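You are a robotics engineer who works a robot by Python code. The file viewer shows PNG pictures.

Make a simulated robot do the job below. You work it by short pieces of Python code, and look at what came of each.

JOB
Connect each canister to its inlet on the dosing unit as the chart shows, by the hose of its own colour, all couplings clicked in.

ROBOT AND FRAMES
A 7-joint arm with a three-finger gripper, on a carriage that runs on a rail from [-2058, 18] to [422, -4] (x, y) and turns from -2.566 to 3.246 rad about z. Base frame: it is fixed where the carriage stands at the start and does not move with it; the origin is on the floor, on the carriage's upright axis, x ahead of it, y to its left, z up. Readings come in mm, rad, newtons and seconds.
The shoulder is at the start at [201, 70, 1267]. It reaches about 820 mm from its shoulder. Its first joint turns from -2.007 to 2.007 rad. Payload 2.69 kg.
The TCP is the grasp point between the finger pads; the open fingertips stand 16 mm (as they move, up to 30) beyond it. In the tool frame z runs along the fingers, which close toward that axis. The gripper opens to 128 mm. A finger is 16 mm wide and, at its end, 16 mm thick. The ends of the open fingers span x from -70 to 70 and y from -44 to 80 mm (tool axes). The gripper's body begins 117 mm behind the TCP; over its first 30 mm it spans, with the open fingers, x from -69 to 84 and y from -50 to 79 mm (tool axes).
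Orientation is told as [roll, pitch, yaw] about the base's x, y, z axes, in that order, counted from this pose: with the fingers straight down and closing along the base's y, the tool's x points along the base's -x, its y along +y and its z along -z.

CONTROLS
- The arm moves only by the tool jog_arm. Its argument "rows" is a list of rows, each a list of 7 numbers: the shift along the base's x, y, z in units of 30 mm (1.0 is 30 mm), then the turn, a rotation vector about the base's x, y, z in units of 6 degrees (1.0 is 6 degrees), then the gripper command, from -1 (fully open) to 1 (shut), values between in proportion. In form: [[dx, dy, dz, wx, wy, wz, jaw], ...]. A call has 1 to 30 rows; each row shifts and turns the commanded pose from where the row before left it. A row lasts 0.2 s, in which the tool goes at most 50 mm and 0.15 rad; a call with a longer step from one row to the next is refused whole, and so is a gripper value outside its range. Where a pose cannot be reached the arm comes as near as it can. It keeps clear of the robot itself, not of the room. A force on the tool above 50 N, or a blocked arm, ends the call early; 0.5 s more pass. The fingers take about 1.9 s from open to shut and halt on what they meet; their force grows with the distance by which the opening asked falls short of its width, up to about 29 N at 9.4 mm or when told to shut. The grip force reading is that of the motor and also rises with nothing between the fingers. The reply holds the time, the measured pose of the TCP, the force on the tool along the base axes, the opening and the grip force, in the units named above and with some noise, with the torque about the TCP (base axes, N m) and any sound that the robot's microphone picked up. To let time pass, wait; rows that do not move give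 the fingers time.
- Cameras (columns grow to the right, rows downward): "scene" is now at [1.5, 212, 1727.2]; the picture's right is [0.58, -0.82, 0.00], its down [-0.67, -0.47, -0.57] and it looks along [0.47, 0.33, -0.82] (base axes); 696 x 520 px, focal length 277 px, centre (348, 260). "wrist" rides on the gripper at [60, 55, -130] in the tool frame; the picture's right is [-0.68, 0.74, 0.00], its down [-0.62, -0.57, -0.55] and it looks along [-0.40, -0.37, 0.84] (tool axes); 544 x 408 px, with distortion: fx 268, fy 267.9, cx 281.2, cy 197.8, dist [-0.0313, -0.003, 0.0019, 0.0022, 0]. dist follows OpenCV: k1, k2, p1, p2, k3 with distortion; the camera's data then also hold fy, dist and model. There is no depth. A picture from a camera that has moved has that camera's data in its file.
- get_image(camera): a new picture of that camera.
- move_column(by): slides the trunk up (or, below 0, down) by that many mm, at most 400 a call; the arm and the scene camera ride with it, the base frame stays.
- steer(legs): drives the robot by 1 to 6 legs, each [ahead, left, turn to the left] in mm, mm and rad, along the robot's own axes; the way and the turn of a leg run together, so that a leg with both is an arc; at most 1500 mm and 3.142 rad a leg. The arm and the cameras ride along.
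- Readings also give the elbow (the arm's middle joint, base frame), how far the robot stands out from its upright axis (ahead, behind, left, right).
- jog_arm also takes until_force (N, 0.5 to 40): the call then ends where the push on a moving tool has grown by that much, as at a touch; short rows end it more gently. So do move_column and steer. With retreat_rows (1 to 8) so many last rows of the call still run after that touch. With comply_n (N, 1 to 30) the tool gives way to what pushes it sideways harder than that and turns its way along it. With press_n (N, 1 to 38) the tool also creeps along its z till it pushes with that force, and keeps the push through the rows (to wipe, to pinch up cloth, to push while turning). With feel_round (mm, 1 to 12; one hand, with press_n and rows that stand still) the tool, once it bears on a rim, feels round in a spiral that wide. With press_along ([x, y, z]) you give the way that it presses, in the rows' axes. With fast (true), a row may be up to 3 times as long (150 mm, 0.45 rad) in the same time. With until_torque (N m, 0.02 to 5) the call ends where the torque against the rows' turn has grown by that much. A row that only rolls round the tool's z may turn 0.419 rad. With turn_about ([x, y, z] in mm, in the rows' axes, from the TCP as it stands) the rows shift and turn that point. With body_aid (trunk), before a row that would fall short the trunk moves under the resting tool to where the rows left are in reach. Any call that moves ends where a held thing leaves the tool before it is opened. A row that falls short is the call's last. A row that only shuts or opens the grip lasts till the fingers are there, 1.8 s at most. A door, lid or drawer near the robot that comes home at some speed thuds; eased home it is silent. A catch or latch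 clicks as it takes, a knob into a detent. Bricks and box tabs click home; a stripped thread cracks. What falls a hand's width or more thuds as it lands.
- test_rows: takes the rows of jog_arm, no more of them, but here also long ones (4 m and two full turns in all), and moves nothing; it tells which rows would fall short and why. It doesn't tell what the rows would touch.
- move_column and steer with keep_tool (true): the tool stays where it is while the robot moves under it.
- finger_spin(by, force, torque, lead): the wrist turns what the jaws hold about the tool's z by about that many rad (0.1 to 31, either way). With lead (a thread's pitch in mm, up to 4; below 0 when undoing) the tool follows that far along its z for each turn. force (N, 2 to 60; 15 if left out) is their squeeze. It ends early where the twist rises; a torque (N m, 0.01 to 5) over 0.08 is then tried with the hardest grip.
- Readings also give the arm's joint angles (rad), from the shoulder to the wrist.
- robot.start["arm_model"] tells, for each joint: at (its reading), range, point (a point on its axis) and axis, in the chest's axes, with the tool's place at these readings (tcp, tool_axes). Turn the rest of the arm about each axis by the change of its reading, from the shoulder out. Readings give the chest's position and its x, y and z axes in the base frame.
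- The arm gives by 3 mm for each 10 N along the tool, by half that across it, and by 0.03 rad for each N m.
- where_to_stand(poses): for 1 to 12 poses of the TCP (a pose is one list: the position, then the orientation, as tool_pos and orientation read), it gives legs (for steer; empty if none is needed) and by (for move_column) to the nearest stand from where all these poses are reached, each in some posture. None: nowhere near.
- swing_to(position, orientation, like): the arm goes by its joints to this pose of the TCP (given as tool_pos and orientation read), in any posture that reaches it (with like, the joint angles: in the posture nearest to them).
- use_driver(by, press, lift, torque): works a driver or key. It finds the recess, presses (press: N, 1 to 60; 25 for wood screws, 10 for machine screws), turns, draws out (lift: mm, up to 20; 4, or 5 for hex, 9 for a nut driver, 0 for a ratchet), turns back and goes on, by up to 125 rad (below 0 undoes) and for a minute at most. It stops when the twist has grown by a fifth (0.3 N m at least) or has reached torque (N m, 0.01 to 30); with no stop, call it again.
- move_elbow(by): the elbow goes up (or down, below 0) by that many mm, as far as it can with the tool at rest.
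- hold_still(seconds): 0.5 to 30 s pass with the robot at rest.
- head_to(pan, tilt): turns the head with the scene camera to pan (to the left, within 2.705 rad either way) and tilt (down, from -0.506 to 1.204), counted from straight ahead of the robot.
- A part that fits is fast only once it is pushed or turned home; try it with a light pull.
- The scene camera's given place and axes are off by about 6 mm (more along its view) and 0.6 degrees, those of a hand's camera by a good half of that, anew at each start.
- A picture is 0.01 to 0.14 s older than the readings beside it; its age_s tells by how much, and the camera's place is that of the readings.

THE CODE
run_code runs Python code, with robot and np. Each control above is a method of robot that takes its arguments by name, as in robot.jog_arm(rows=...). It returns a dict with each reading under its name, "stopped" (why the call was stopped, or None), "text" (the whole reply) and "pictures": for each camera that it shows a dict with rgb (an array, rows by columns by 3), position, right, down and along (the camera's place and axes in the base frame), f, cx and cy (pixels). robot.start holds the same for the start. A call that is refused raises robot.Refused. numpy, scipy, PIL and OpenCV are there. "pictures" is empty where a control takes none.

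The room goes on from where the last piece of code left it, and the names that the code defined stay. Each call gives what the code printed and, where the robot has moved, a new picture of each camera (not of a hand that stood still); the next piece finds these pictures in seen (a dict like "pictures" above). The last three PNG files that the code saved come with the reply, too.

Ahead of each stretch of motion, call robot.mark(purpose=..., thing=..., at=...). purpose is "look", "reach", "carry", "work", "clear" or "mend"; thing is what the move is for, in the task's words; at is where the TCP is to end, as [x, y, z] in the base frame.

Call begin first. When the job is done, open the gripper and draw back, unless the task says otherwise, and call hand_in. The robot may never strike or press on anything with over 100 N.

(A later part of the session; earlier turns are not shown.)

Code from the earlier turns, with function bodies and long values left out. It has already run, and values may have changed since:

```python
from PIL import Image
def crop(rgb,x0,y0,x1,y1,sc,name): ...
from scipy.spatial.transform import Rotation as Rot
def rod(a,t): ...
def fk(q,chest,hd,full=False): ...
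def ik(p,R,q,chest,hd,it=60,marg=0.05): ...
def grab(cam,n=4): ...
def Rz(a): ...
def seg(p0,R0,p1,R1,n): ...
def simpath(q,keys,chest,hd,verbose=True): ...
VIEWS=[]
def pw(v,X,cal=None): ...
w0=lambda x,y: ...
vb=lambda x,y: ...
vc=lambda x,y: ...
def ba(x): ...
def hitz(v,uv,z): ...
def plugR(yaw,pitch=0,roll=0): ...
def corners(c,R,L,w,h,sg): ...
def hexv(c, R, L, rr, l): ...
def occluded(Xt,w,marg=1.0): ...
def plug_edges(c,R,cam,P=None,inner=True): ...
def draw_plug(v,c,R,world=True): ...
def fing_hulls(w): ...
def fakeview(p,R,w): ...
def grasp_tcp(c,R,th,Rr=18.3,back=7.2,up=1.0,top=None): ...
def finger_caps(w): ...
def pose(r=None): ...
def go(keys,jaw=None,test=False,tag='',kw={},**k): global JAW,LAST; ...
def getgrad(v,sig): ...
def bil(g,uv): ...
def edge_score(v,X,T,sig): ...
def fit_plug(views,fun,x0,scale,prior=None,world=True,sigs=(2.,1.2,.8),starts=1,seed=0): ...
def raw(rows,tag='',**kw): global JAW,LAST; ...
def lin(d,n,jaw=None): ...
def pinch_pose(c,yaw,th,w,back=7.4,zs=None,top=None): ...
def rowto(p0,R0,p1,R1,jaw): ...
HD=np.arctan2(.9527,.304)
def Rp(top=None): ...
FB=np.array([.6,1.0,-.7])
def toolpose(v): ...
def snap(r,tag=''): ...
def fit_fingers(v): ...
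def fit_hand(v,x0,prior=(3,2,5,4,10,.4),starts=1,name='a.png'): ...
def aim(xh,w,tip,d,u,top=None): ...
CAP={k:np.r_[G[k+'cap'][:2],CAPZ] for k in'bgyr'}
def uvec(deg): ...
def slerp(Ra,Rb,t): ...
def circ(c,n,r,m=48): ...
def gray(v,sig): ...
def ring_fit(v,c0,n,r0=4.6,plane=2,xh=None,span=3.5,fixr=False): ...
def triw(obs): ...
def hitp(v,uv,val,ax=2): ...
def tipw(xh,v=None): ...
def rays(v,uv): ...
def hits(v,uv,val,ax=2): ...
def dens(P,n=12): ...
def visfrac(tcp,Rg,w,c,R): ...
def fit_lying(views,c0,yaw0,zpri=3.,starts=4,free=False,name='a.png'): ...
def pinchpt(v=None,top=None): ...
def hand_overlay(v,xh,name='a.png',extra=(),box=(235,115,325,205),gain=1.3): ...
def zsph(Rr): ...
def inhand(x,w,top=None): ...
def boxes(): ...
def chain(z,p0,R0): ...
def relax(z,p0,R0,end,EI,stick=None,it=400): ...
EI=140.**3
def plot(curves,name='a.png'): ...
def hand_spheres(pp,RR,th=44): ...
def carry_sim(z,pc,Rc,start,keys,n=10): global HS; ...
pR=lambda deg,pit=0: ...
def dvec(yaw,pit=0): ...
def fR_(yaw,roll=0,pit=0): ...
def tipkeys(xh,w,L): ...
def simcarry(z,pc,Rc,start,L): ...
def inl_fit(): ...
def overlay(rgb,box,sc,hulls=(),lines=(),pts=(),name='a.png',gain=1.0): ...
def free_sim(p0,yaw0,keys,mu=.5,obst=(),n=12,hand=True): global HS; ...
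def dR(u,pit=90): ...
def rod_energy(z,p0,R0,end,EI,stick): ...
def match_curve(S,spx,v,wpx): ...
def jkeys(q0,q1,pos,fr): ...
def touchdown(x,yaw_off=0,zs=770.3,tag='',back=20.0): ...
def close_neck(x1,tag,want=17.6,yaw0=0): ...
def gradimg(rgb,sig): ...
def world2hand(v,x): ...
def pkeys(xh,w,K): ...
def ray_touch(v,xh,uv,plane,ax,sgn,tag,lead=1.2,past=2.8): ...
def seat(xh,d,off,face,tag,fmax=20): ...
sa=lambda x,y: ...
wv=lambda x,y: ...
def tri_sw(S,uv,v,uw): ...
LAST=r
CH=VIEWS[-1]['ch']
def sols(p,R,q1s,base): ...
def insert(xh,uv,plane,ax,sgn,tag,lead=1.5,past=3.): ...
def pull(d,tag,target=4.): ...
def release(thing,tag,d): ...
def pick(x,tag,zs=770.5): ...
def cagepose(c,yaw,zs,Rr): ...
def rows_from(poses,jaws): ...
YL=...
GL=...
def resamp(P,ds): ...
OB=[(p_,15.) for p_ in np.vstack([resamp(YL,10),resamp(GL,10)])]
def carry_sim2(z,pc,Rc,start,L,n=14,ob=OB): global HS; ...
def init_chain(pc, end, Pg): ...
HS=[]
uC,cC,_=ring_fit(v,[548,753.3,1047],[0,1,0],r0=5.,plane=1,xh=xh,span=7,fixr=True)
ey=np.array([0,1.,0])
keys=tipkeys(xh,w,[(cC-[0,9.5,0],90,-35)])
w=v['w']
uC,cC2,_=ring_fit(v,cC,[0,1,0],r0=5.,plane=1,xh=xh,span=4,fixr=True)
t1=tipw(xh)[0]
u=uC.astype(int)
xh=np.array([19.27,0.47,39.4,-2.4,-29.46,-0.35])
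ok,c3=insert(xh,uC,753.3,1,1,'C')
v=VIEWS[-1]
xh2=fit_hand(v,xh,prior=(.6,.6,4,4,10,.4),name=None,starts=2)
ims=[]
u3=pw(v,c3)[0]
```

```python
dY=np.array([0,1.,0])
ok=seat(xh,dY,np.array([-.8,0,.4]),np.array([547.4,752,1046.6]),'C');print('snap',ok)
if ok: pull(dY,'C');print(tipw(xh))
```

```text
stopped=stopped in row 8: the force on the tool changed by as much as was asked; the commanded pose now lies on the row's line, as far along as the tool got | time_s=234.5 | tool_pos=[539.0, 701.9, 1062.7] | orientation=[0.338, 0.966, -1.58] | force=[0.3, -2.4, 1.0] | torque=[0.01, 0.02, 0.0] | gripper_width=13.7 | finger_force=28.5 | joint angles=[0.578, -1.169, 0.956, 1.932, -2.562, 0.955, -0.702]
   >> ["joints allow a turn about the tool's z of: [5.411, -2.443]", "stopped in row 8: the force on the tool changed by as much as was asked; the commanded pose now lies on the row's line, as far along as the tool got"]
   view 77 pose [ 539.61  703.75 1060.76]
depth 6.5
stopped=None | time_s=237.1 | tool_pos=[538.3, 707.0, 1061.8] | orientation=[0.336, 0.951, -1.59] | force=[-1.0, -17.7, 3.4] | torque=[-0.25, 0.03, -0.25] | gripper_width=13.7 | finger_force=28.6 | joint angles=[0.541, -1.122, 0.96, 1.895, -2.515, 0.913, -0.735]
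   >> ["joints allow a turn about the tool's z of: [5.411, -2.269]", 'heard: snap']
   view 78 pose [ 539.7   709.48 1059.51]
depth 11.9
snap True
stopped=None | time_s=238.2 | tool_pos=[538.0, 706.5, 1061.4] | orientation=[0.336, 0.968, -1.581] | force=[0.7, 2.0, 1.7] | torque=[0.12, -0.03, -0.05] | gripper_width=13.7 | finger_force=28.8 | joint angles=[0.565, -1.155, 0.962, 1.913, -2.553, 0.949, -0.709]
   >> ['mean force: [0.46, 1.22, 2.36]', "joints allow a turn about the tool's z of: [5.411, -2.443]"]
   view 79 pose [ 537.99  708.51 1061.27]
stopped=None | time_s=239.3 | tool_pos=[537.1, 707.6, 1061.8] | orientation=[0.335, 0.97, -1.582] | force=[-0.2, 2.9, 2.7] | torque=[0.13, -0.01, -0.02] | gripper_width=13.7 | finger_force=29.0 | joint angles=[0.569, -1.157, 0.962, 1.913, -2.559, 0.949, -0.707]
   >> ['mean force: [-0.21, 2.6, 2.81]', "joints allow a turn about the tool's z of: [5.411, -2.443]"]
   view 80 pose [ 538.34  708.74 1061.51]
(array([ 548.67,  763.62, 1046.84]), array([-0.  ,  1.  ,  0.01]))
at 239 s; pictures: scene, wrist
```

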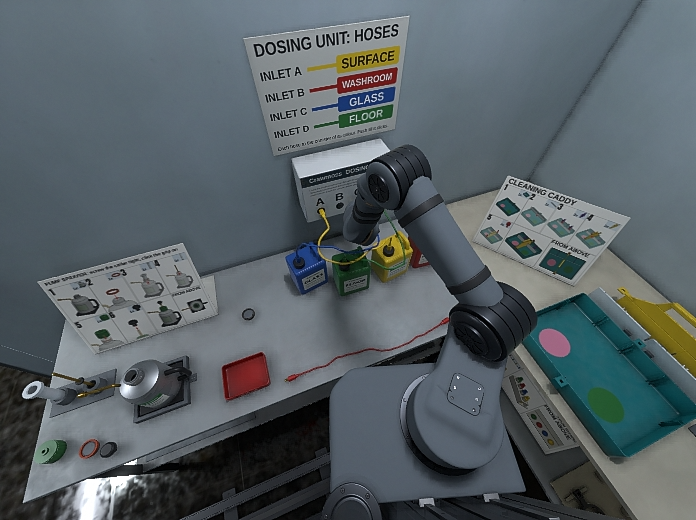

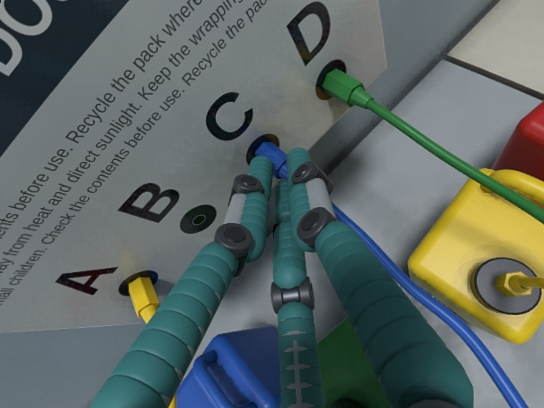

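```python
S=grab('scene',2);crop(S['rgb'],270,180,470,400,5,'b.png')
xr=fit_lying([VIEWS[73]],[726,322,770],np.radians(5),zpri=1.,name='c.png')
for i in(69,71):print(hitp(VIEWS[i],{69:(168,33),71:(177,173)}[i],770))
p,R=pose();zt=R[:,2];q=np.array(LAST['joint angles'])
pH,RH=pinch_pose(xr[:3],xr[3],43,27,back=34,zs=797,top=2)
def tr(keys,q,verbose=True):
    tot=0;mx=0
    for k in keys:
        p_,R_=fk(q,CH+FB,HD)
        for pp,RR in seg(p_,R_,np.array(k[0],float),k[1],20):
            qn,e=ik(pp,RR,q,CH+FB,HD,20);tot+=np.abs(qn-q).sum();q=qn;mx=max(mx,e)
        P=fk(q,CH+FB,HD,True)[2]
        if verbose:print('  ',np.round(k[0]),q.round(2),'el',P[3].round(),'wr',P[5].round())
    print('trav %.1f err %.3f'%(tot,mx));return q
for mids in([((640,520,1120),.55),((720,400,980),.9)],[((690,540,1120),.6),((760,420,980),.95)],[((600,500,1110),.6),((680,380,960),.95)]):
    keys=[(p-zt*65,R)]+[(np.array(a,float),slerp(R,RH,f_)) for a,f_ in mids]+[(pH,RH)]
    qH=tr(keys,q)
```

```text
plug [724.93 319.7  770.  ] yaw 10.6 roll -44.3 pitch 0.9 score 4.85
[722.21 321.59 770.  ]
[717.13 324.57 770.  ]
   [ 516.  658. 1096.] [ 0.59 -1.29  0.78  2.14 -2.48  1.01 -0.7 ] el [ 454.  363. 1466.] wr [ 422.  441. 1246.]
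   [ 640.  520. 1120.] [ 0.69 -1.38  0.62  2.37 -2.    1.12 -0.28] el [ 477.  321. 1501.] wr [ 451.  385. 1276.]
   [720. 400. 980.] [ 1.   -1.53  1.06  2.3  -2.09  1.05  0.45] el [ 512.  357. 1397.] wr [ 515.  341. 1162.]
   [683. 312. 820.] [ 1.03 -1.8   1.64  2.   -2.03  0.94  0.96] el [ 446.  346. 1233.] wr [ 481.  274. 1011.]
trav 6.1 err 0.000
   [ 516.  658. 1096.] [ 0.59 -1.29  0.78  2.14 -2.48  1.01 -0.7 ] el [ 454.  363. 1466.] wr [ 422.  441. 1246.]
   [ 690.  540. 1120.] [ 0.73 -1.25  0.64  2.27 -2.05  1.06 -0.32] el [ 514.  329. 1497.] wr [ 496.  416. 1279.]
   [760. 420. 980.] [ 1.   -1.36  1.04  2.2  -2.11  1.01  0.36] el [ 557.  361. 1402.] wr [ 557.  372. 1166.]
   [683. 312. 820.] [ 1.   -1.77  1.64  2.01 -2.05  0.94  0.99] el [ 444.  350. 1231.] wr [ 482.  274. 1011.]
trav 6.0 err 0.000
   [ 516.  658. 1096.] [ 0.59 -1.29  0.78  2.14 -2.48  1.01 -0.7 ] el [ 454.  363. 1466.] wr [ 422.  441. 1246.]
   [ 600.  500. 1110.] [ 0.59 -1.45  0.64  2.38 -1.82  1.14 -0.21] el [ 438.  323. 1496.] wr [ 406.  376. 1269.]
   [680. 380. 960.] [ 0.97 -1.66  1.12  2.28 -1.91  0.97  0.57] el [ 467.  355. 1381.] wr [ 477.  332. 1146.]
   [683. 312. 820.] [ 1.08 -1.84  1.63  1.98 -2.01  0.94  0.92] el [ 450.  340. 1235.] wr [ 481.  274. 1011.]
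trav 6.4 err 0.000
at 239 s; pictures: b.png, c.png
```

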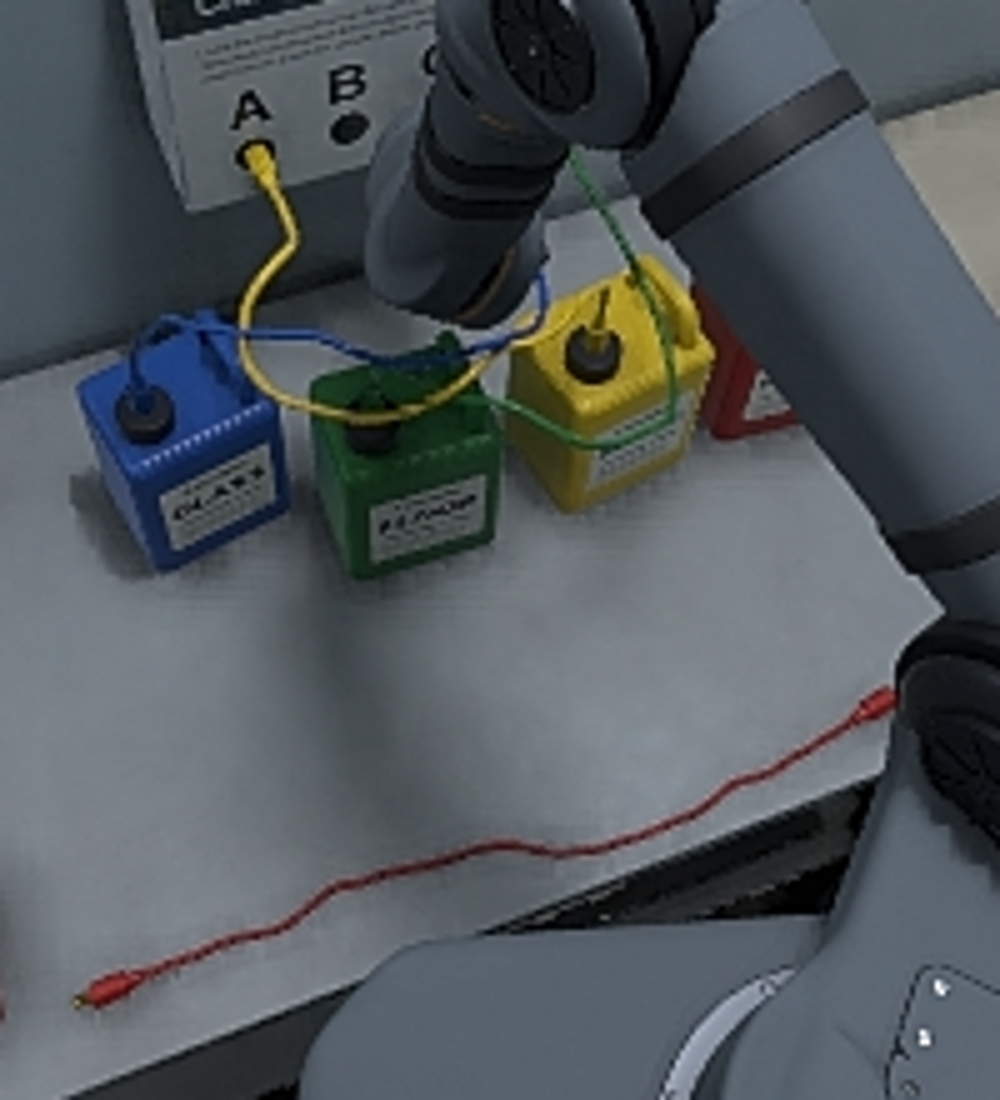

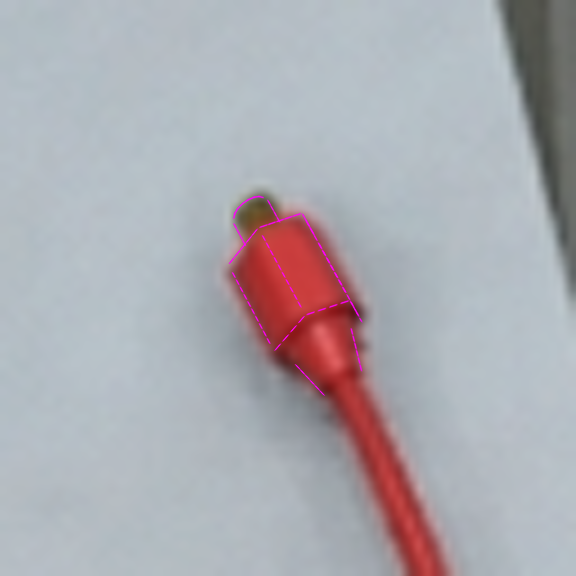

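```python
print(CAP)
xg=np.array([17.8,-.5,43.,0,0,0])
res=[]
for uu,mids in [(-50,[((790,370,880),dR(5,20)),((795,500,1005),dR(-25,65))]),(-20,[((790,370,880),dR(10,20)),((790,500,1005),dR(-5,65))]),(-80,[((800,350,880),dR(-5,20)),((810,490,1005),dR(-45,65))])]:
    K=mids+[((762,599,978),dR(uu)),((762,599,925),dR(uu))]
    out,zz=free_sim(xr[:3],xr[3],K,mu=.25,obst=OB,n=22)
    res.append(out[-1])
    print(uu);tr(pkeys(xg,13.5,K),qH)
plot([(YL,(230,190,0),2),(GL,(0,160,0),2)]+[(P,c,2) for P,c in zip(res,[(255,0,0),(255,0,255),(120,0,0)])])
```

```text
{'b': array([282. , 655.5, 936.5]), 'g': array([429. , 587.5, 937.4]), 'y': array([603.52, 587.74, 938.  ]), 'r': array([754.07, 595.93, 938.  ])}
  free plug [409. 365. 764.] yaw -131 pitch 10 wrist [566. 543. 974.]
-50
   [748. 366. 916.] [ 1.15 -1.3   1.05  2.16 -2.08  0.57  0.51] el [ 618.  335. 1401.] wr [ 621.  355. 1166.]
   [ 791.  502. 1061.] [ 0.62 -0.13  0.9   1.32 -0.01  1.25 -1.94] el [ 721.  321. 1439.] wr [ 870.  465. 1327.]
   [ 775.  584. 1030.] [ 0.63 -0.06  1.11  1.29  0.62  1.18 -2.02] el [ 756.  321. 1384.] wr [ 898.  438. 1235.]
   [775. 584. 977.] [ 0.63 -0.05  1.25  1.22  0.67  1.13 -2.07] el [ 765.  329. 1343.] wr [ 898.  438. 1182.]
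trav 13.9 err 0.000
  free plug [416. 355. 764.] yaw -129 pitch 11 wrist [564. 541. 974.]
-20
   [748. 363. 916.] [ 1.22 -1.36  1.05  2.18 -2.2   0.58  0.53] el [ 621.  324. 1401.] wr [ 623.  341. 1166.]
   [ 786.  500. 1061.] [ 0.59 -0.12  0.97  1.15 -0.16  1.46 -2.26] el [ 721.  338. 1420.] wr [ 872.  493. 1327.]
   [ 781.  592. 1030.] [ 0.47  0.1   1.48  0.41 -0.03  2.02 -2.32] el [ 752.  352. 1278.] wr [ 931.  500. 1239.]
   [781. 592. 977.] [ 0.48  0.09  1.57  0.42  0.03  1.89 -2.3 ] el [ 751.  350. 1252.] wr [ 925.  495. 1190.]
trav 18.1 err 0.134
  free plug [418. 386. 764.] yaw -124 pitch 12 wrist [552. 583. 974.]
-80
   [758. 354. 916.] [ 1.1  -1.2   1.05  2.15 -1.92  0.56  0.49] el [ 627.  342. 1401.] wr [ 631.  365. 1166.]
   [ 807.  493. 1061.] [ 0.66 -0.13  0.82  1.49  0.13  1.04 -1.65] el [ 722.  301. 1457.] wr [ 868.  432. 1327.]
   [ 765.  580. 1030.] [ 0.62 -0.12  0.88  1.94  1.6   0.72 -2.33] el [ 721.  317. 1444.] wr [ 799.  391. 1235.]
   [765. 580. 977.] [ 0.61 -0.11  1.04  1.88  1.72  0.76 -2.51] el [ 737.  333. 1402.] wr [ 799.  391. 1182.]
trav 15.1 err 0.000
at 239 s; pictures: a.png
```

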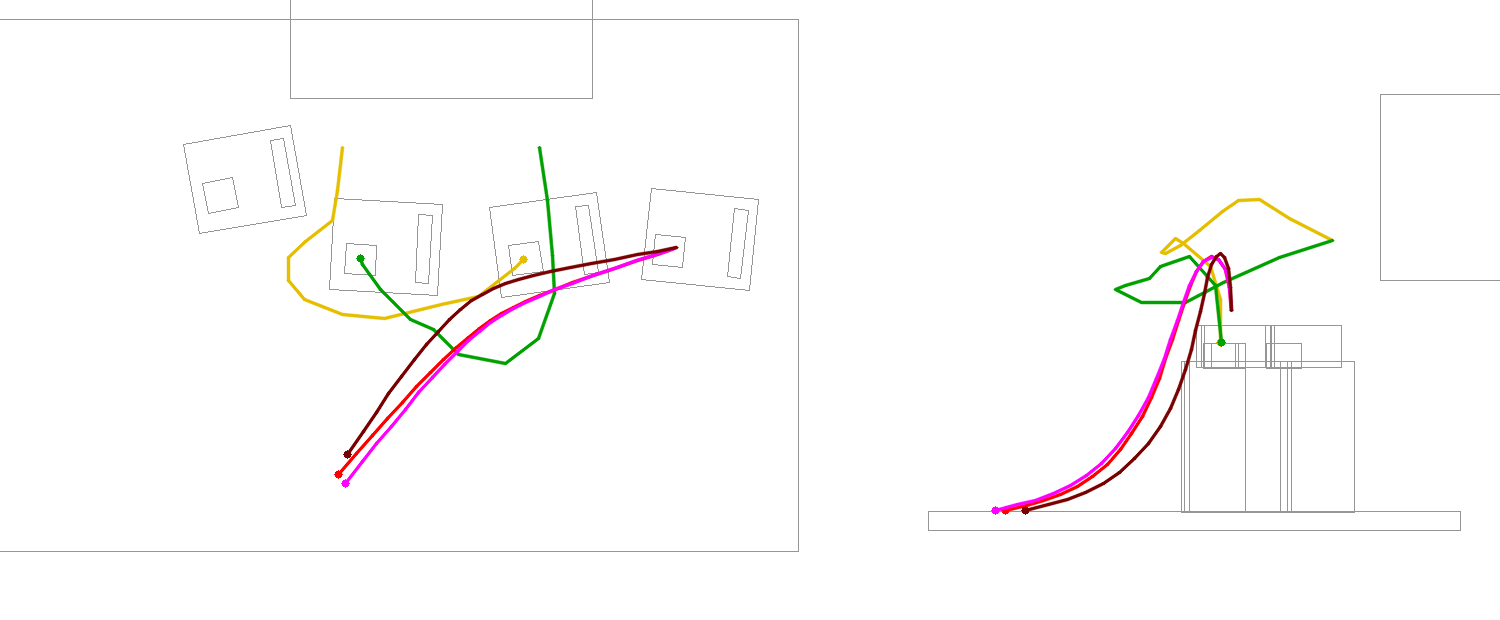

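```python
OB2=[(p_,22.) for p_ in np.vstack([resamp(YL,12),resamp(GL,12)])]
pP,RP=pinch_pose(xr[:3],xr[3],43,13.5,back=17.8,top=2)
qP,_=simpath(qH,[('p',pP,RP)],CH+FB,HD)
def plug_of(p,R,xh,w):
    c,Rh=inhand([xh[0],xh[1],xh[2],xh[3],0,xh[5]],w);return p+R@(c+Rh[:,0]*24),R@Rh
def roll_keys(R0,R1,fr,sgn):
    # swing of tool z by the short way, roll about z the chosen way
    z0,z1=R0[:,2],R1[:,2];ax=np.cross(z0,z1);rv=ax/(np.linalg.norm(ax)+1e-9)*np.arccos(np.clip(z0@z1,-1,1))
    Rm=Rot.from_rotvec(rv).as_matrix()@R0;a=Rot.from_matrix(Rm.T@R1).as_rotvec()[2]
    if a*sgn<0:a+=sgn*2*np.pi
    return [Rot.from_rotvec(rv*f).as_matrix()@R0@Rz(a*f) for f in fr],a
res=[]
for uu,pos in [(190,[(760,350,860),(790,420,980),(785,520,1060)]),(215,[(760,350,860),(790,420,980),(785,520,1060)]),(235,[(760,350,860),(790,420,980),(785,520,1060)])]:
    kE=pkeys(xg,13.5,[((758,597,978),dR(uu)),((758,597,925),dR(uu))])
    Rs,a=roll_keys(RP,kE[0][1],[.15,.5,.85],-1)
    keys=[(np.array(p_,float),R_) for p_,R_ in zip(pos,Rs)]+kE
    K=[plug_of(*k,xg,13.5) for k in keys]
    print(uu,'roll',np.degrees(a),[k[1][:,0].round(2) for k in K[:3]])
    out,zz=free_sim(xr[:3],xr[3],K,mu=.25,obst=OB2,n=22)
    res.append(out[-1]);tr(keys,qP)
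    zz=relax(zz,K[-1][0]-K[-1][1][:,0]*48,K[-1][1]@Rz(np.pi),None,EI,stick=(out[-1],.25),it=400);P=chain(zz,K[-1][0]-K[-1][1][:,0]*48,K[-1][1]@Rz(np.pi))[0];res.append(P)
    d=P[-1]-P[-2];print('   released',P[-1].round(),np.degrees(np.arctan2(d[1],d[0])))
plot([(YL,(230,190,0),2),(GL,(0,160,0),2)]+[(P,c,1+i%2) for i,(P,c) in enumerate(zip(res,[(255,0,0),(255,0,0),(255,0,255),(255,0,255),(120,0,0),(120,0,0)]))])
```

```text
p          [ 1.08 -1.77  1.73  1.86 -2.05  0.96  0.88] err 0.000 rot 0 trav 0.4
190 roll -179.60223358159894 [array([ 0.88,  0.48, -0.06]), array([ 0.39,  0.76, -0.52]), array([ 0.01,  0.32, -0.95])]
  free plug [497. 250. 764.] yaw -127 pitch 7 wrist [640. 440. 974.]
   [760. 350. 860.] [ 1.11 -1.48  1.47  2.06 -2.3   1.08  0.25] el [ 558.  367. 1282.] wr [ 561.  313. 1053.]
   [790. 420. 980.] [ 0.83 -1.01  1.    2.27 -2.25  0.97 -1.14] el [ 595.  379. 1414.] wr [ 595.  385. 1178.]
   [ 785.  520. 1060.] [ 0.38 -0.45  0.74  2.12 -1.88  0.8  -2.78] el [ 571.  389. 1476.] wr [ 595.  486. 1263.]
   [ 739.  594. 1030.] [-0.22  0.26  0.87  2.1  -2.25  0.8  -2.95] el [ 518.  438. 1446.] wr [ 544.  508. 1222.]
   [739. 594. 977.] [ 0.   -0.07  1.04  1.97 -2.14  0.83 -2.95] el [ 531.  462. 1403.] wr [ 546.  525. 1176.]
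trav 11.7 err 0.137
   released [493. 245. 763.] -126.91140039154533
215 roll -197.42217181560795 [array([ 0.84,  0.53, -0.07]), array([ 0.21,  0.82, -0.53]), array([-0.11,  0.29, -0.95])]
  free plug [542. 243. 764.] yaw -142 pitch 7 wrist [731. 388. 974.]
   [760. 350. 860.] [ 1.15 -1.51  1.47  2.08 -2.39  1.11  0.24] el [ 562.  361. 1282.] wr [ 564.  301. 1054.]
   [790. 420. 980.] [ 1.   -1.16  0.99  2.33 -2.52  1.02 -1.13] el [ 610.  352. 1416.] wr [ 609.  346. 1180.]
   [ 785.  520. 1060.] [ 0.68 -0.74  0.69  2.26 -2.38  0.74 -2.56] el [ 602.  345. 1486.] wr [ 621.  421. 1264.]
   [ 742.  586. 1030.] [ 0.21 -0.22  0.81  2.2  -2.57  0.75 -2.95] el [ 566.  412. 1461.] wr [ 585.  476. 1235.]
   [742. 586. 977.] [ 0.23 -0.25  0.99  2.13 -2.68  0.86 -2.86] el [ 574.  439. 1414.] wr [ 585.  476. 1182.]
trav 10.3 err 0.000
   released [538. 239. 763.] -142.07901138330107
235 roll -212.23998972766884 [array([ 0.81,  0.57, -0.08]), array([ 0.05,  0.84, -0.54]), array([-0.2 ,  0.24, -0.95])]
  free plug [584. 236. 764.] yaw -142 pitch 6 wrist [772. 383. 974.]
   [760. 350. 860.] [ 1.19 -1.53  1.46  2.1  -2.46  1.13  0.23] el [ 568.  356. 1284.] wr [ 569.  293. 1057.]
   [790. 420. 980.] [ 1.14 -1.23  0.97  2.35 -2.73  1.02 -1.17] el [ 630.  325. 1421.] wr [ 629.  319. 1185.]
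   [ 785.  520. 1060.] [ 0.94 -0.93  0.68  2.26 -2.78  0.65 -2.47] el [ 634.  302. 1488.] wr [ 659.  379. 1267.]
   [ 747.  581. 1030.] [ 0.88 -0.96  0.83  2.1  -2.81  0.65 -2.93] el [ 618.  343. 1455.] wr [ 637.  424. 1235.]
   [747. 581. 977.] [ 1.02 -1.13  1.03  1.95 -2.81  0.7  -2.92] el [ 623.  352. 1406.] wr [ 637.  424. 1182.]
trav 9.4 err 0.000
   released [580. 233. 763.] -141.71259911195014
at 239 s; pictures: a.png
```

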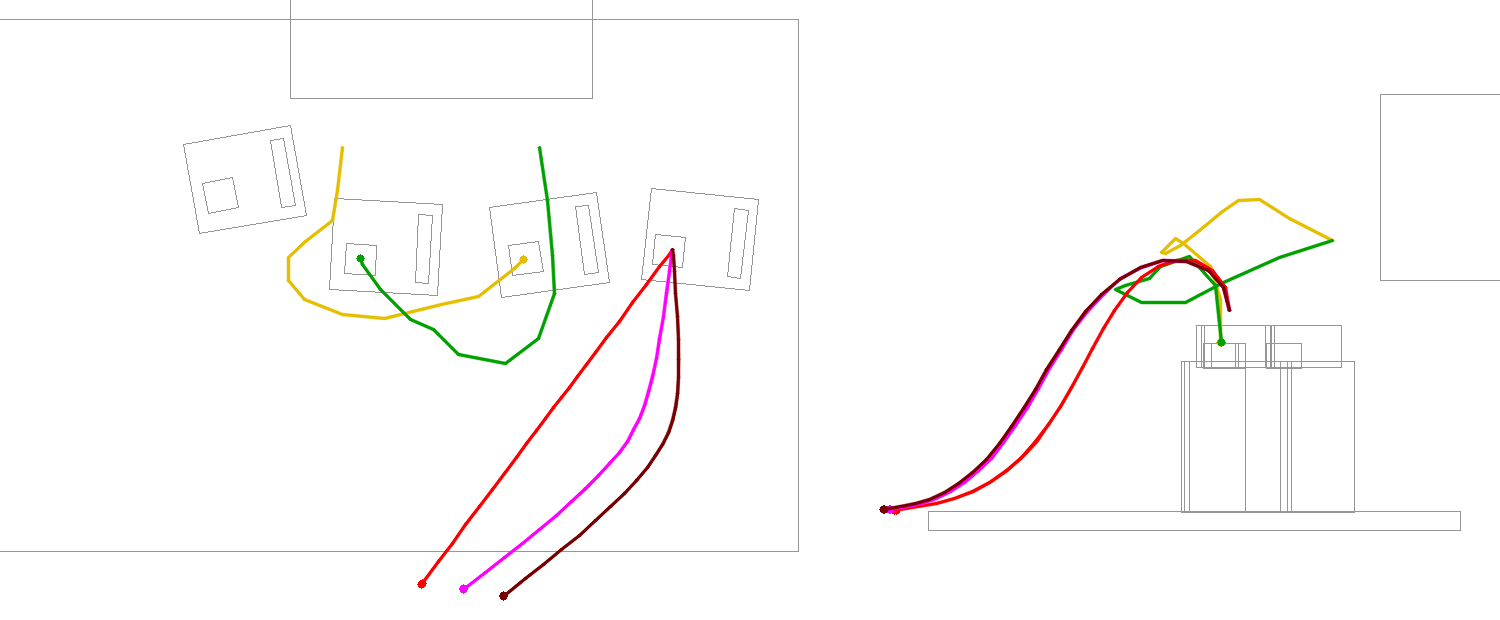

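```python
BL=np.array([(548,705,1047),(548,640,1045),(535,585,1045),(505,555,1040),(460,555,1040),(420,580,1035),(370,610,1030),(320,640,1030),(290,655,1005),(281,657,973)],float)
OB3=[(p_,22.) for p_ in np.vstack([resamp(YL,12),resamp(GL,12),resamp(BL,12)])]
res=[]
def fin(K,out,zz,ob):
    global HS
    HS=list(ob);a=K[-1][0]-K[-1][1][:,0]*48;b=K[-1][1]@Rz(np.pi)
    zz=relax(zz,a,b,None,EI,stick=(out[-1],.25),it=500);P=chain(zz,a,b)[0];HS=[];d=P[-1]-P[-2]
    print('   released',P[-1].round(),'yaw %.0f pitch %.0f'%(np.degrees(np.arctan2(d[1],d[0])),np.degrees(np.arcsin(-d[2]/30))));return P
def TK(L):return [(np.array(t,float),fR_(*o)) for t,*o in L]
K=TK([((740,370,930),15,-5),((640,480,1120),45,-25),((520,600,1150),75,-33),((478,700,1100),90,-35),((478,730,1047),90,-35),((478,764,1047),90,-35)])
out,zz=free_sim(xr[:3],xr[3],K,mu=.25,obst=OB3,n=22);res.append(fin(K,out,zz,OB3))
K=TK([((170,380,930),172,5),((300,480,1120),135,25),((430,600,1150),105,33),((478,700,1100),90,35),((478,730,1047),90,35),((478,764,1047),90,35)])
out,zz=free_sim([147,333,770],np.pi,K,mu=.25,obst=OB3,n=22);res.append(fin(K,out,zz,OB3))
for uu,mids in [(-55,[((780,400,860),dR(35,25)),((770,470,960),dR(45,70)),((770,530,1000),dR(0,90))]),(-55,[((830,420,850),dR(25,15)),((850,520,1000),dR(10,60)),((800,580,1010),dR(-35,85))])]:
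    K=[(np.array(a,float),b) for a,b in mids+[((758,597,978),dR(uu)),((758,597,925),dR(uu))]]
    out,zz=free_sim(xr[:3],xr[3],K,mu=.25,obst=OB3,n=22);res.append(fin(K,out,zz,OB3))
plot([(YL,(230,190,0),2),(GL,(0,160,0),2),(BL,(0,0,255),2)]+[(P,c,2) for P,c in zip(res,[(255,0,0),(255,0,255),(120,0,0),(0,0,0)])])
```

```text
free plug [305. 291. 765.] yaw -121 pitch 1 wrist [429. 494. 975.]
   released [303. 288. 765.] yaw -122 pitch 1
  free plug [701. 339. 765.] yaw -40 pitch 1 wrist [519. 493. 975.]
   released [703. 336. 765.] yaw -40 pitch 1
  free plug [438. 304. 764.] yaw -138 pitch 7 wrist [613. 465. 974.]
   released [433. 299. 763.] yaw -138 pitch 7
  free plug [461. 340. 764.] yaw -168 pitch 6 wrist [693. 390. 974.]
   released [455. 338. 763.] yaw -167 pitch 6
at 239 s; pictures: a.png
```

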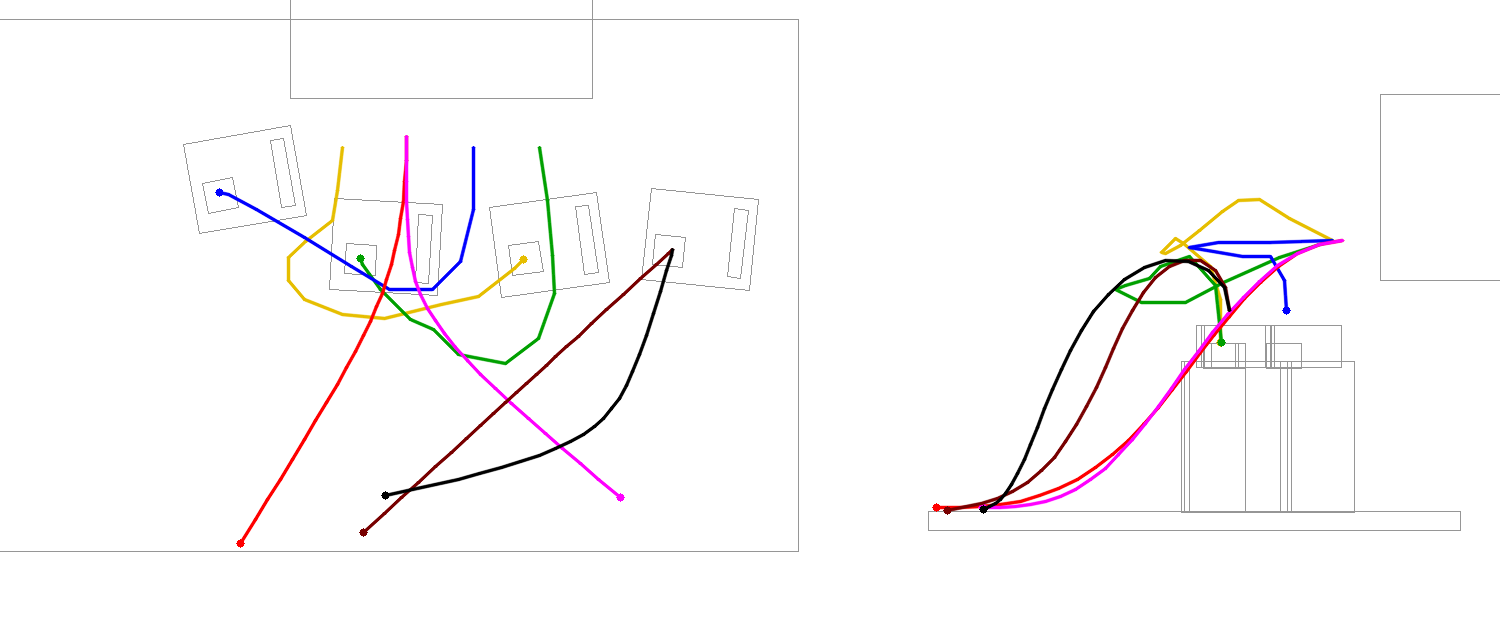

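```python
uu=-55
kE=pkeys(xg,13.5,[((758,597,978),dR(uu)),((758,597,925),dR(uu))])
K=[(np.array(a,float),b) for a,b in [((830,420,850),dR(25,15)),((850,520,1000),dR(10,60)),((800,580,1010),dR(-35,85))]]
keysA=pkeys(xg,13.5,K)+kE
qA=tr(keysA,qP)
for s in sols(*kE[0],[.4,.8,1.1],qP):print(s.round(2),np.abs(s-qP).sum().round(1))
sl=[s for s in sols(*kE[0],[.8],qP) if s[5]<0][0]
res=[]
for pos in ([(800,390,870),(860,480,990),(830,560,1055)],[(790,390,870),(835,490,990),(815,570,1055)],[(820,380,860),(890,470,980),(850,560,1055)]):
    keysB=jkeys(qP,sl,pos,[.15,.5,.85])+kE
    qB=tr(keysB,qP)
    Kp=[plug_of(*k,xg,13.5) for k in keysB];print([(k[0].round(),k[1][:,0].round(2)) for k in Kp[:3]])
    out,zz=free_sim(xr[:3],xr[3],Kp,mu=.25,obst=OB3,n=22);res.append(fin(Kp,out,zz,OB3))
plot([(YL,(230,190,0),2),(GL,(0,160,0),2),(BL,(0,0,255),2)]+[(P,c,2) for P,c in zip(res,[(255,0,0),(255,0,255),(120,0,0),(0,0,0)])])
```

```text
[789. 401. 883.] [ 1.32 -1.36  1.21  1.99 -2.52  0.7   0.43] el [ 649.  318. 1355.] wr [ 655.  338. 1120.]
   [ 841.  518. 1055.] [ 0.52 -0.05  1.28  0.47 -0.49  1.92 -2.64] el [ 737.  363. 1335.] wr [ 903.  529. 1328.]
   [ 812.  571. 1064.] [ 0.45  0.19  1.52  0.12 -0.11  2.13 -2.1 ] el [ 762.  336. 1266.] wr [ 954.  472. 1284.]
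   [ 769.  581. 1030.] [-0.4   1.24  1.63  0.09  0.1   1.94 -1.92] el [ 664.  328. 1234.] wr [ 879.  424. 1235.]
   [769. 581. 977.] [-0.35  1.18  1.74  0.08  0.16  1.83 -1.92] el [ 666.  327. 1206.] wr [ 879.  424. 1182.]
trav 22.5 err 0.036
[ 0.4   0.25  1.05  1.43  0.69  1.11 -2.08] 9.7
[ 0.4   0.25  1.05  1.44 -1.85 -1.11  1.67] 6.9
[ 0.8  -0.29  1.06  1.43  0.79  1.03 -1.99] 8.7
[ 0.8  -0.29  1.06  1.43 -1.8  -1.03  1.7 ] 5.9
[ 1.1  -0.68  1.12  1.26  0.77  1.02 -1.84] 7.9
[ 1.1  -0.68  1.12  1.26 -1.83 -1.02  1.85] 5.5
   [800. 390. 870.] [ 1.13 -1.19  1.26  1.88 -2.01  0.65  0.48] el [ 643.  352. 1340.] wr [ 651.  386. 1107.]
   [860. 480. 990.] [ 0.63 -0.14  0.98  1.44 -0.08  0.78 -1.53] el [ 731.  326. 1419.] wr [ 861.  453. 1269.]
   [ 830.  560. 1055.] [ 0.7  -0.12  1.06  1.15  0.35  1.22 -1.76] el [ 760.  306. 1398.] wr [ 923.  437. 1289.]
   [ 769.  581. 1030.] [ 0.7  -0.16  1.05  1.45  0.78  1.04 -2.02] el [ 753.  314. 1400.] wr [ 879.  424. 1235.]
   [769. 581. 977.] [ 0.7  -0.15  1.19  1.38  0.85  1.   -2.1 ] el [ 763.  323. 1360.] wr [ 879.  424. 1182.]
trav 13.2 err 0.000
[(array([845., 389., 837.]), array([ 0.96, -0.06, -0.26])), (array([877., 473., 937.]), array([ 0.55, -0.32, -0.77])), (array([ 824.,  569., 1000.]), array([ 0.11, -0.13, -0.99]))]
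  free plug [432. 365. 764.] yaw -119 pitch 13 wrist [546. 574. 974.]
   released [421. 353. 763.] yaw -124 pitch 12
   [790. 390. 870.] [ 1.12 -1.22  1.26  1.89 -2.    0.65  0.5 ] el [ 635.  355. 1341.] wr [ 641.  386. 1107.]
   [835. 490. 990.] [ 0.6  -0.15  0.94  1.51 -0.06  0.72 -1.47] el [ 717.  336. 1427.] wr [ 836.  463. 1269.]
   [ 815.  570. 1055.] [ 0.68 -0.13  1.03  1.19  0.39  1.18 -1.74] el [ 752.  313. 1404.] wr [ 908.  447. 1289.]
   [ 769.  581. 1030.] [ 0.71 -0.17  1.05  1.45  0.78  1.04 -2.02] el [ 753.  314. 1400.] wr [ 879.  424. 1235.]
   [769. 581. 977.] [ 0.7  -0.16  1.19  1.38  0.85  1.   -2.1 ] el [ 763.  323. 1360.] wr [ 879.  424. 1182.]
trav 13.1 err 0.000
[(array([835., 389., 837.]), array([ 0.96, -0.06, -0.26])), (array([852., 483., 937.]), array([ 0.55, -0.32, -0.77])), (array([ 809.,  579., 1000.]), array([ 0.11, -0.13, -0.99]))]
  free plug [447. 391. 764.] yaw 180 pitch 5 wrist [685. 389. 974.]
   released [442. 390. 764.] yaw 180 pitch 5
   [820. 380. 860.] [ 1.17 -1.17  1.3   1.84 -2.07  0.65  0.48] el [ 661.  343. 1330.] wr [ 671.  376. 1097.]
   [890. 470. 980.] [ 0.67 -0.13  1.05  1.32 -0.1   0.84 -1.59] el [ 750.  318. 1400.] wr [ 891.  443. 1259.]
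   [ 850.  560. 1055.] [ 0.71 -0.1   1.13  0.99  0.29  1.32 -1.75] el [ 770.  305. 1379.] wr [ 943.  437. 1289.]
   [ 769.  581. 1030.] [ 0.7  -0.16  1.05  1.45  0.78  1.04 -2.02] el [ 752.  314. 1400.] wr [ 879.  424. 1235.]
   [769. 581. 977.] [ 0.7  -0.15  1.19  1.38  0.85  1.   -2.1 ] el [ 763.  323. 1360.] wr [ 879.  424. 1182.]
trav 13.9 err 0.000
[(array([865., 379., 827.]), array([ 0.96, -0.06, -0.26])), (array([907., 463., 927.]), array([ 0.55, -0.32, -0.77])), (array([ 844.,  569., 1000.]), array([ 0.11, -0.13, -0.99]))]
  free plug [453. 357. 764.] yaw -111 pitch 13 wrist [539. 579. 974.]
   released [449. 349. 762.] yaw -112 pitch 13
at 239 s; pictures: a.png
```

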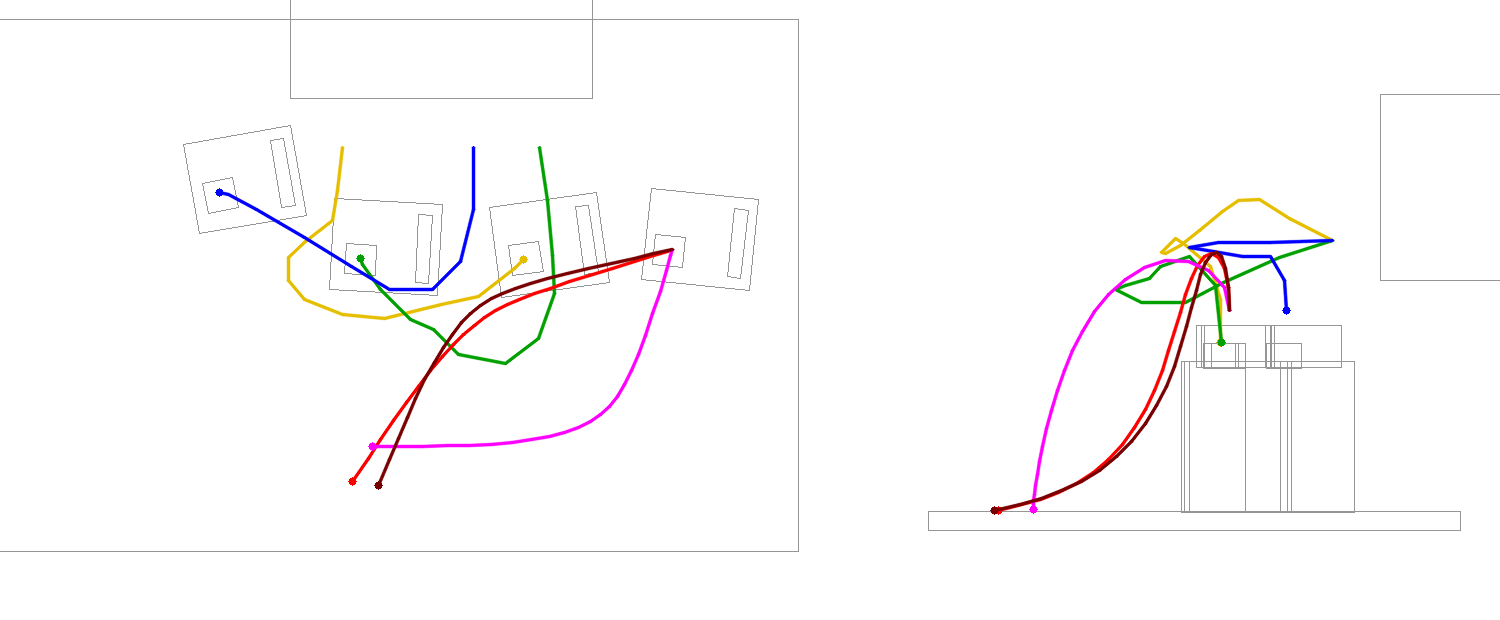

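```python
import time
def PR(h,pit,roll): return plugR(np.radians(h),np.radians(pit),0)@rod([1.,0,0],np.radians(roll))
cands={
 'a':(-70,[((800,400,850),PR(30,15,25)),((810,500,970),PR(50,50,75)),((780,580,1000),PR(55,78,115))]),
 'b':(-60,[((800,400,850),PR(30,20,15)),((810,500,970),PR(45,55,60)),((780,580,1000),PR(50,80,100))]),
 'c':(-80,[((800,410,860),PR(35,15,25)),((810,520,980),PR(60,50,85)),((775,590,1000),PR(70,75,140))]),
}
res=[];t00=time.time()
for n,(uu,mids) in cands.items():
    K=[(np.array(a,float),b) for a,b in mids+[((758,597,978),dR(uu)),((758,597,925),dR(uu))]]
    print(n);tr(pkeys(xg,13.5,K),qP)
    for mu in(.18,.35):
        out,zz=free_sim(xr[:3],xr[3],K,mu=mu,obst=OB3,n=22);res.append(out[-1])
print(time.time()-t00)
plot([(YL,(230,190,0),2),(GL,(0,160,0),2),(BL,(0,0,255),2)]+[(P,c,2) for P,c in zip(res,[(255,0,0),(255,120,120),(255,0,255),(255,150,255),(0,0,0),(120,120,120)])])
```

```text
a
   [765. 370. 881.] [ 1.75 -1.79  1.24  1.94 -2.81  0.74  0.88] el [ 632.  254. 1349.] wr [ 640.  282. 1115.]
   [ 806.  465. 1013.] [ 1.35 -0.73  1.04  1.7  -1.46 -0.95  0.33] el [ 788.  200. 1402.] wr [ 887.  275. 1202.]
   [ 784.  554. 1049.] [ 1.1  -0.61  0.96  1.7  -1.38 -0.88  1.16] el [ 757.  258. 1423.] wr [ 856.  355. 1233.]
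   [ 765.  578. 1030.] [ 0.97 -0.56  0.96  1.69 -1.47 -0.75  1.48] el [ 737.  292. 1424.] wr [ 830.  399. 1235.]
   [765. 578. 977.] [ 0.99 -0.58  1.12  1.62 -1.35 -0.74  1.33] el [ 749.  305. 1382.] wr [ 830.  399. 1182.]
trav 16.5 err 0.178
  free plug [446. 289. 764.] yaw -135 pitch 8 wrist [616. 456. 974.]
  free plug [445. 305. 764.] yaw -137 pitch 5 wrist [619. 467. 974.]
b
   [766. 374. 886.] [ 1.9  -1.83  1.2   1.82 -2.79  0.45  0.75] el [ 650.  221. 1359.] wr [ 673.  280. 1132.]
   [ 807.  472. 1018.] [ 1.04 -0.42  0.95  1.66 -1.86 -0.91  0.6 ] el [ 777.  240. 1425.] wr [ 896.  328. 1241.]
   [ 787.  558. 1051.] [ 0.87 -0.31  0.98  1.55 -1.7  -1.02  1.39] el [ 763.  280. 1417.] wr [ 887.  385. 1247.]
   [ 768.  580. 1030.] [ 0.8  -0.3   1.01  1.55 -1.71 -0.93  1.61] el [ 749.  306. 1410.] wr [ 863.  414. 1235.]
   [768. 580. 977.] [ 0.8  -0.3   1.16  1.48 -1.64 -0.9   1.49] el [ 760.  316. 1370.] wr [ 863.  414. 1182.]
trav 15.9 err 0.048
  free plug [442. 293. 764.] yaw -136 pitch 8 wrist [613. 458. 974.]
  free plug [443. 308. 764.] yaw -137 pitch 5 wrist [619. 469. 974.]
c
   [767. 377. 891.] [ 1.72 -1.75  1.19  1.93 -2.81  0.65  0.82] el [ 639.  253. 1363.] wr [ 650.  292. 1130.]
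   [ 811.  482. 1021.] [ 1.26 -0.59  1.12  1.56 -1.51 -1.13  0.48] el [ 803.  208. 1381.] wr [ 916.  284. 1189.]
   [ 777.  559. 1046.] [ 1.13 -0.67  0.98  1.86 -0.95 -0.96  0.92] el [ 754.  261. 1418.] wr [ 826.  335. 1206.]
   [ 761.  578. 1030.] [ 0.97 -0.62  0.9   1.86 -1.12 -0.64  1.24] el [ 721.  295. 1438.] wr [ 795.  389. 1235.]
   [761. 578. 977.] [ 0.99 -0.65  1.07  1.79 -0.96 -0.68  1.09] el [ 734.  310. 1395.] wr [ 795.  389. 1182.]
trav 18.1 err 0.213
  free plug [458. 277. 764.] yaw -133 pitch 8 wrist [621. 451. 974.]
  free plug [453. 297. 764.] yaw -136 pitch 5 wrist [623. 464. 974.]
63.52518582344055
at 239 s; pictures: a.png
```

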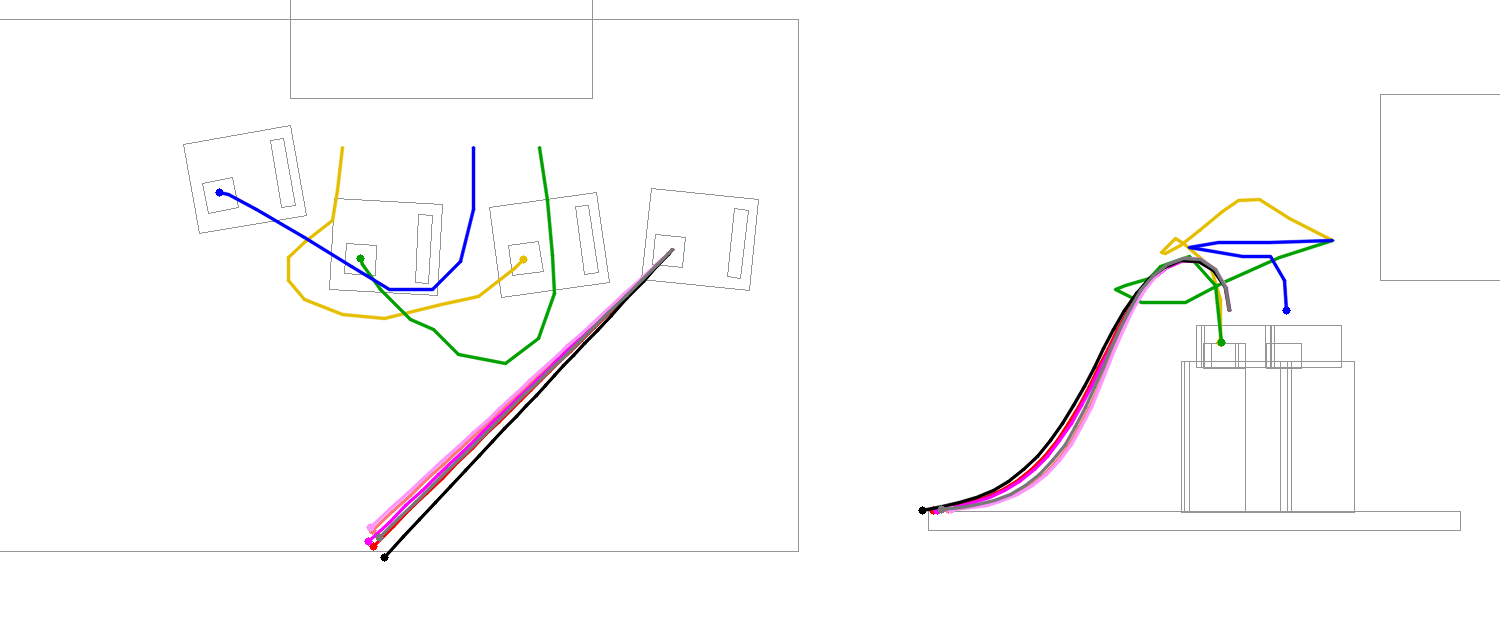

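```python
cands={
 'd':(-65,[((820,420,860),PR(25,20,5)),((860,560,1010),PR(40,55,50)),((800,600,1010),PR(50,80,105))]),
 'e':(-65,[((830,430,860),PR(25,20,0)),((880,540,990),PR(30,55,35)),((815,590,1010),PR(45,78,95))]),
 'f':(-65,[((810,430,870),PR(20,25,0)),((840,560,1020),PR(20,60,30)),((790,605,1015),PR(30,82,80))]),
}
res=[];t00=time.time()
for n,(uu,mids) in cands.items():
    K=[(np.array(a,float),b) for a,b in mids+[((758,597,978),dR(uu)),((758,597,925),dR(uu))]]
    print(n);tr(pkeys(xg,13.5,K),qP)
    for mu in(.18,.35):
        out,zz=free_sim(xr[:3],xr[3],K,mu=mu,obst=OB3,n=22);res.append(out[-1])
print(time.time()-t00)
plot([(YL,(230,190,0),2),(GL,(0,160,0),2),(BL,(0,0,255),2)]+[(P,c,2) for P,c in zip(res,[(255,0,0),(255,120,120),(255,0,255),(255,150,255),(0,0,0),(120,120,120)])])
```

```text
d
   [782. 401. 896.] [ 1.38 -1.36  1.13  2.01 -2.59  0.55  0.56] el [ 663.  297. 1378.] wr [ 674.  332. 1145.]
   [ 855.  536. 1060.] [ 0.99 -0.43  1.07  1.08 -2.15 -1.2   1.21] el [ 773.  273. 1396.] wr [ 936.  413. 1298.]
   [ 806.  577. 1060.] [ 1.   -0.49  1.01  1.43 -1.69 -0.98  1.52] el [ 763.  274. 1409.] wr [ 893.  394. 1253.]
   [ 766.  579. 1030.] [ 0.97 -0.55  1.    1.59 -1.61 -0.82  1.59] el [ 744.  292. 1414.] wr [ 847.  406. 1235.]
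   [766. 579. 977.] [ 0.98 -0.56  1.15  1.52 -1.52 -0.8   1.46] el [ 755.  304. 1373.] wr [ 847.  406. 1182.]
trav 10.8 err 0.000
  free plug [474. 317. 764.] yaw -162 pitch 6 wrist [701. 390. 974.]
  free plug [475. 325. 764.] yaw -165 pitch 6 wrist [705. 387. 974.]
e
   [792. 412. 896.] [ 1.24 -1.23  1.13  1.98 -2.42  0.52  0.34] el [ 663.  319. 1378.] wr [ 677.  358. 1146.]
   [ 871.  522. 1042.] [ 0.56  0.09  1.06  1.08 -2.33 -1.24  1.19] el [ 759.  309. 1396.] wr [ 935.  432. 1299.]
   [ 820.  567. 1061.] [ 0.54  0.18  1.01  1.41 -1.8  -1.15  1.46] el [ 760.  297. 1410.] wr [ 913.  391. 1257.]
   [ 766.  579. 1030.] [ 0.43  0.2   0.96  1.68 -1.67 -0.92  1.49] el [ 732.  322. 1422.] wr [ 847.  406. 1235.]
   [766. 579. 977.] [ 0.42  0.22  1.12  1.61 -1.59 -0.89  1.36] el [ 745.  332. 1381.] wr [ 847.  406. 1182.]
trav 13.2 err 0.000
  free plug [444. 294. 764.] yaw -130 pitch 8 wrist [596. 477. 974.]
  free plug [453. 306. 764.] yaw -128 pitch 3 wrist [601. 492. 974.]
f
   [773. 417. 910.] [ 1.1  -1.08  1.05  2.03 -2.21  0.4   0.28] el [ 659.  334. 1400.] wr [ 675.  381. 1170.]
   [ 833.  547. 1074.] [ 0.74 -0.25  1.01  1.03  0.05  1.33 -2.33] el [ 744.  316. 1409.] wr [ 904.  471. 1334.]
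   [ 796.  586. 1067.] [ 0.76 -0.22  0.99  1.37  0.7   1.07 -2.05] el [ 752.  301. 1415.] wr [ 894.  425. 1274.]
   [ 766.  579. 1030.] [ 0.74 -0.23  0.97  1.67  1.09  0.85 -2.09] el [ 742.  308. 1422.] wr [ 847.  406. 1235.]
   [766. 579. 977.] [ 0.74 -0.22  1.12  1.61  1.2   0.83 -2.22] el [ 755.  320. 1381.] wr [ 847.  406. 1182.]
trav 17.5 err 0.003
  free plug [447. 340. 764.] yaw -166 pitch 6 wrist [677. 399. 974.]
  free plug [461. 346. 764.] yaw -170 pitch 6 wrist [695. 389. 974.]
61.42910099029541
at 239 s; pictures: a.png
```

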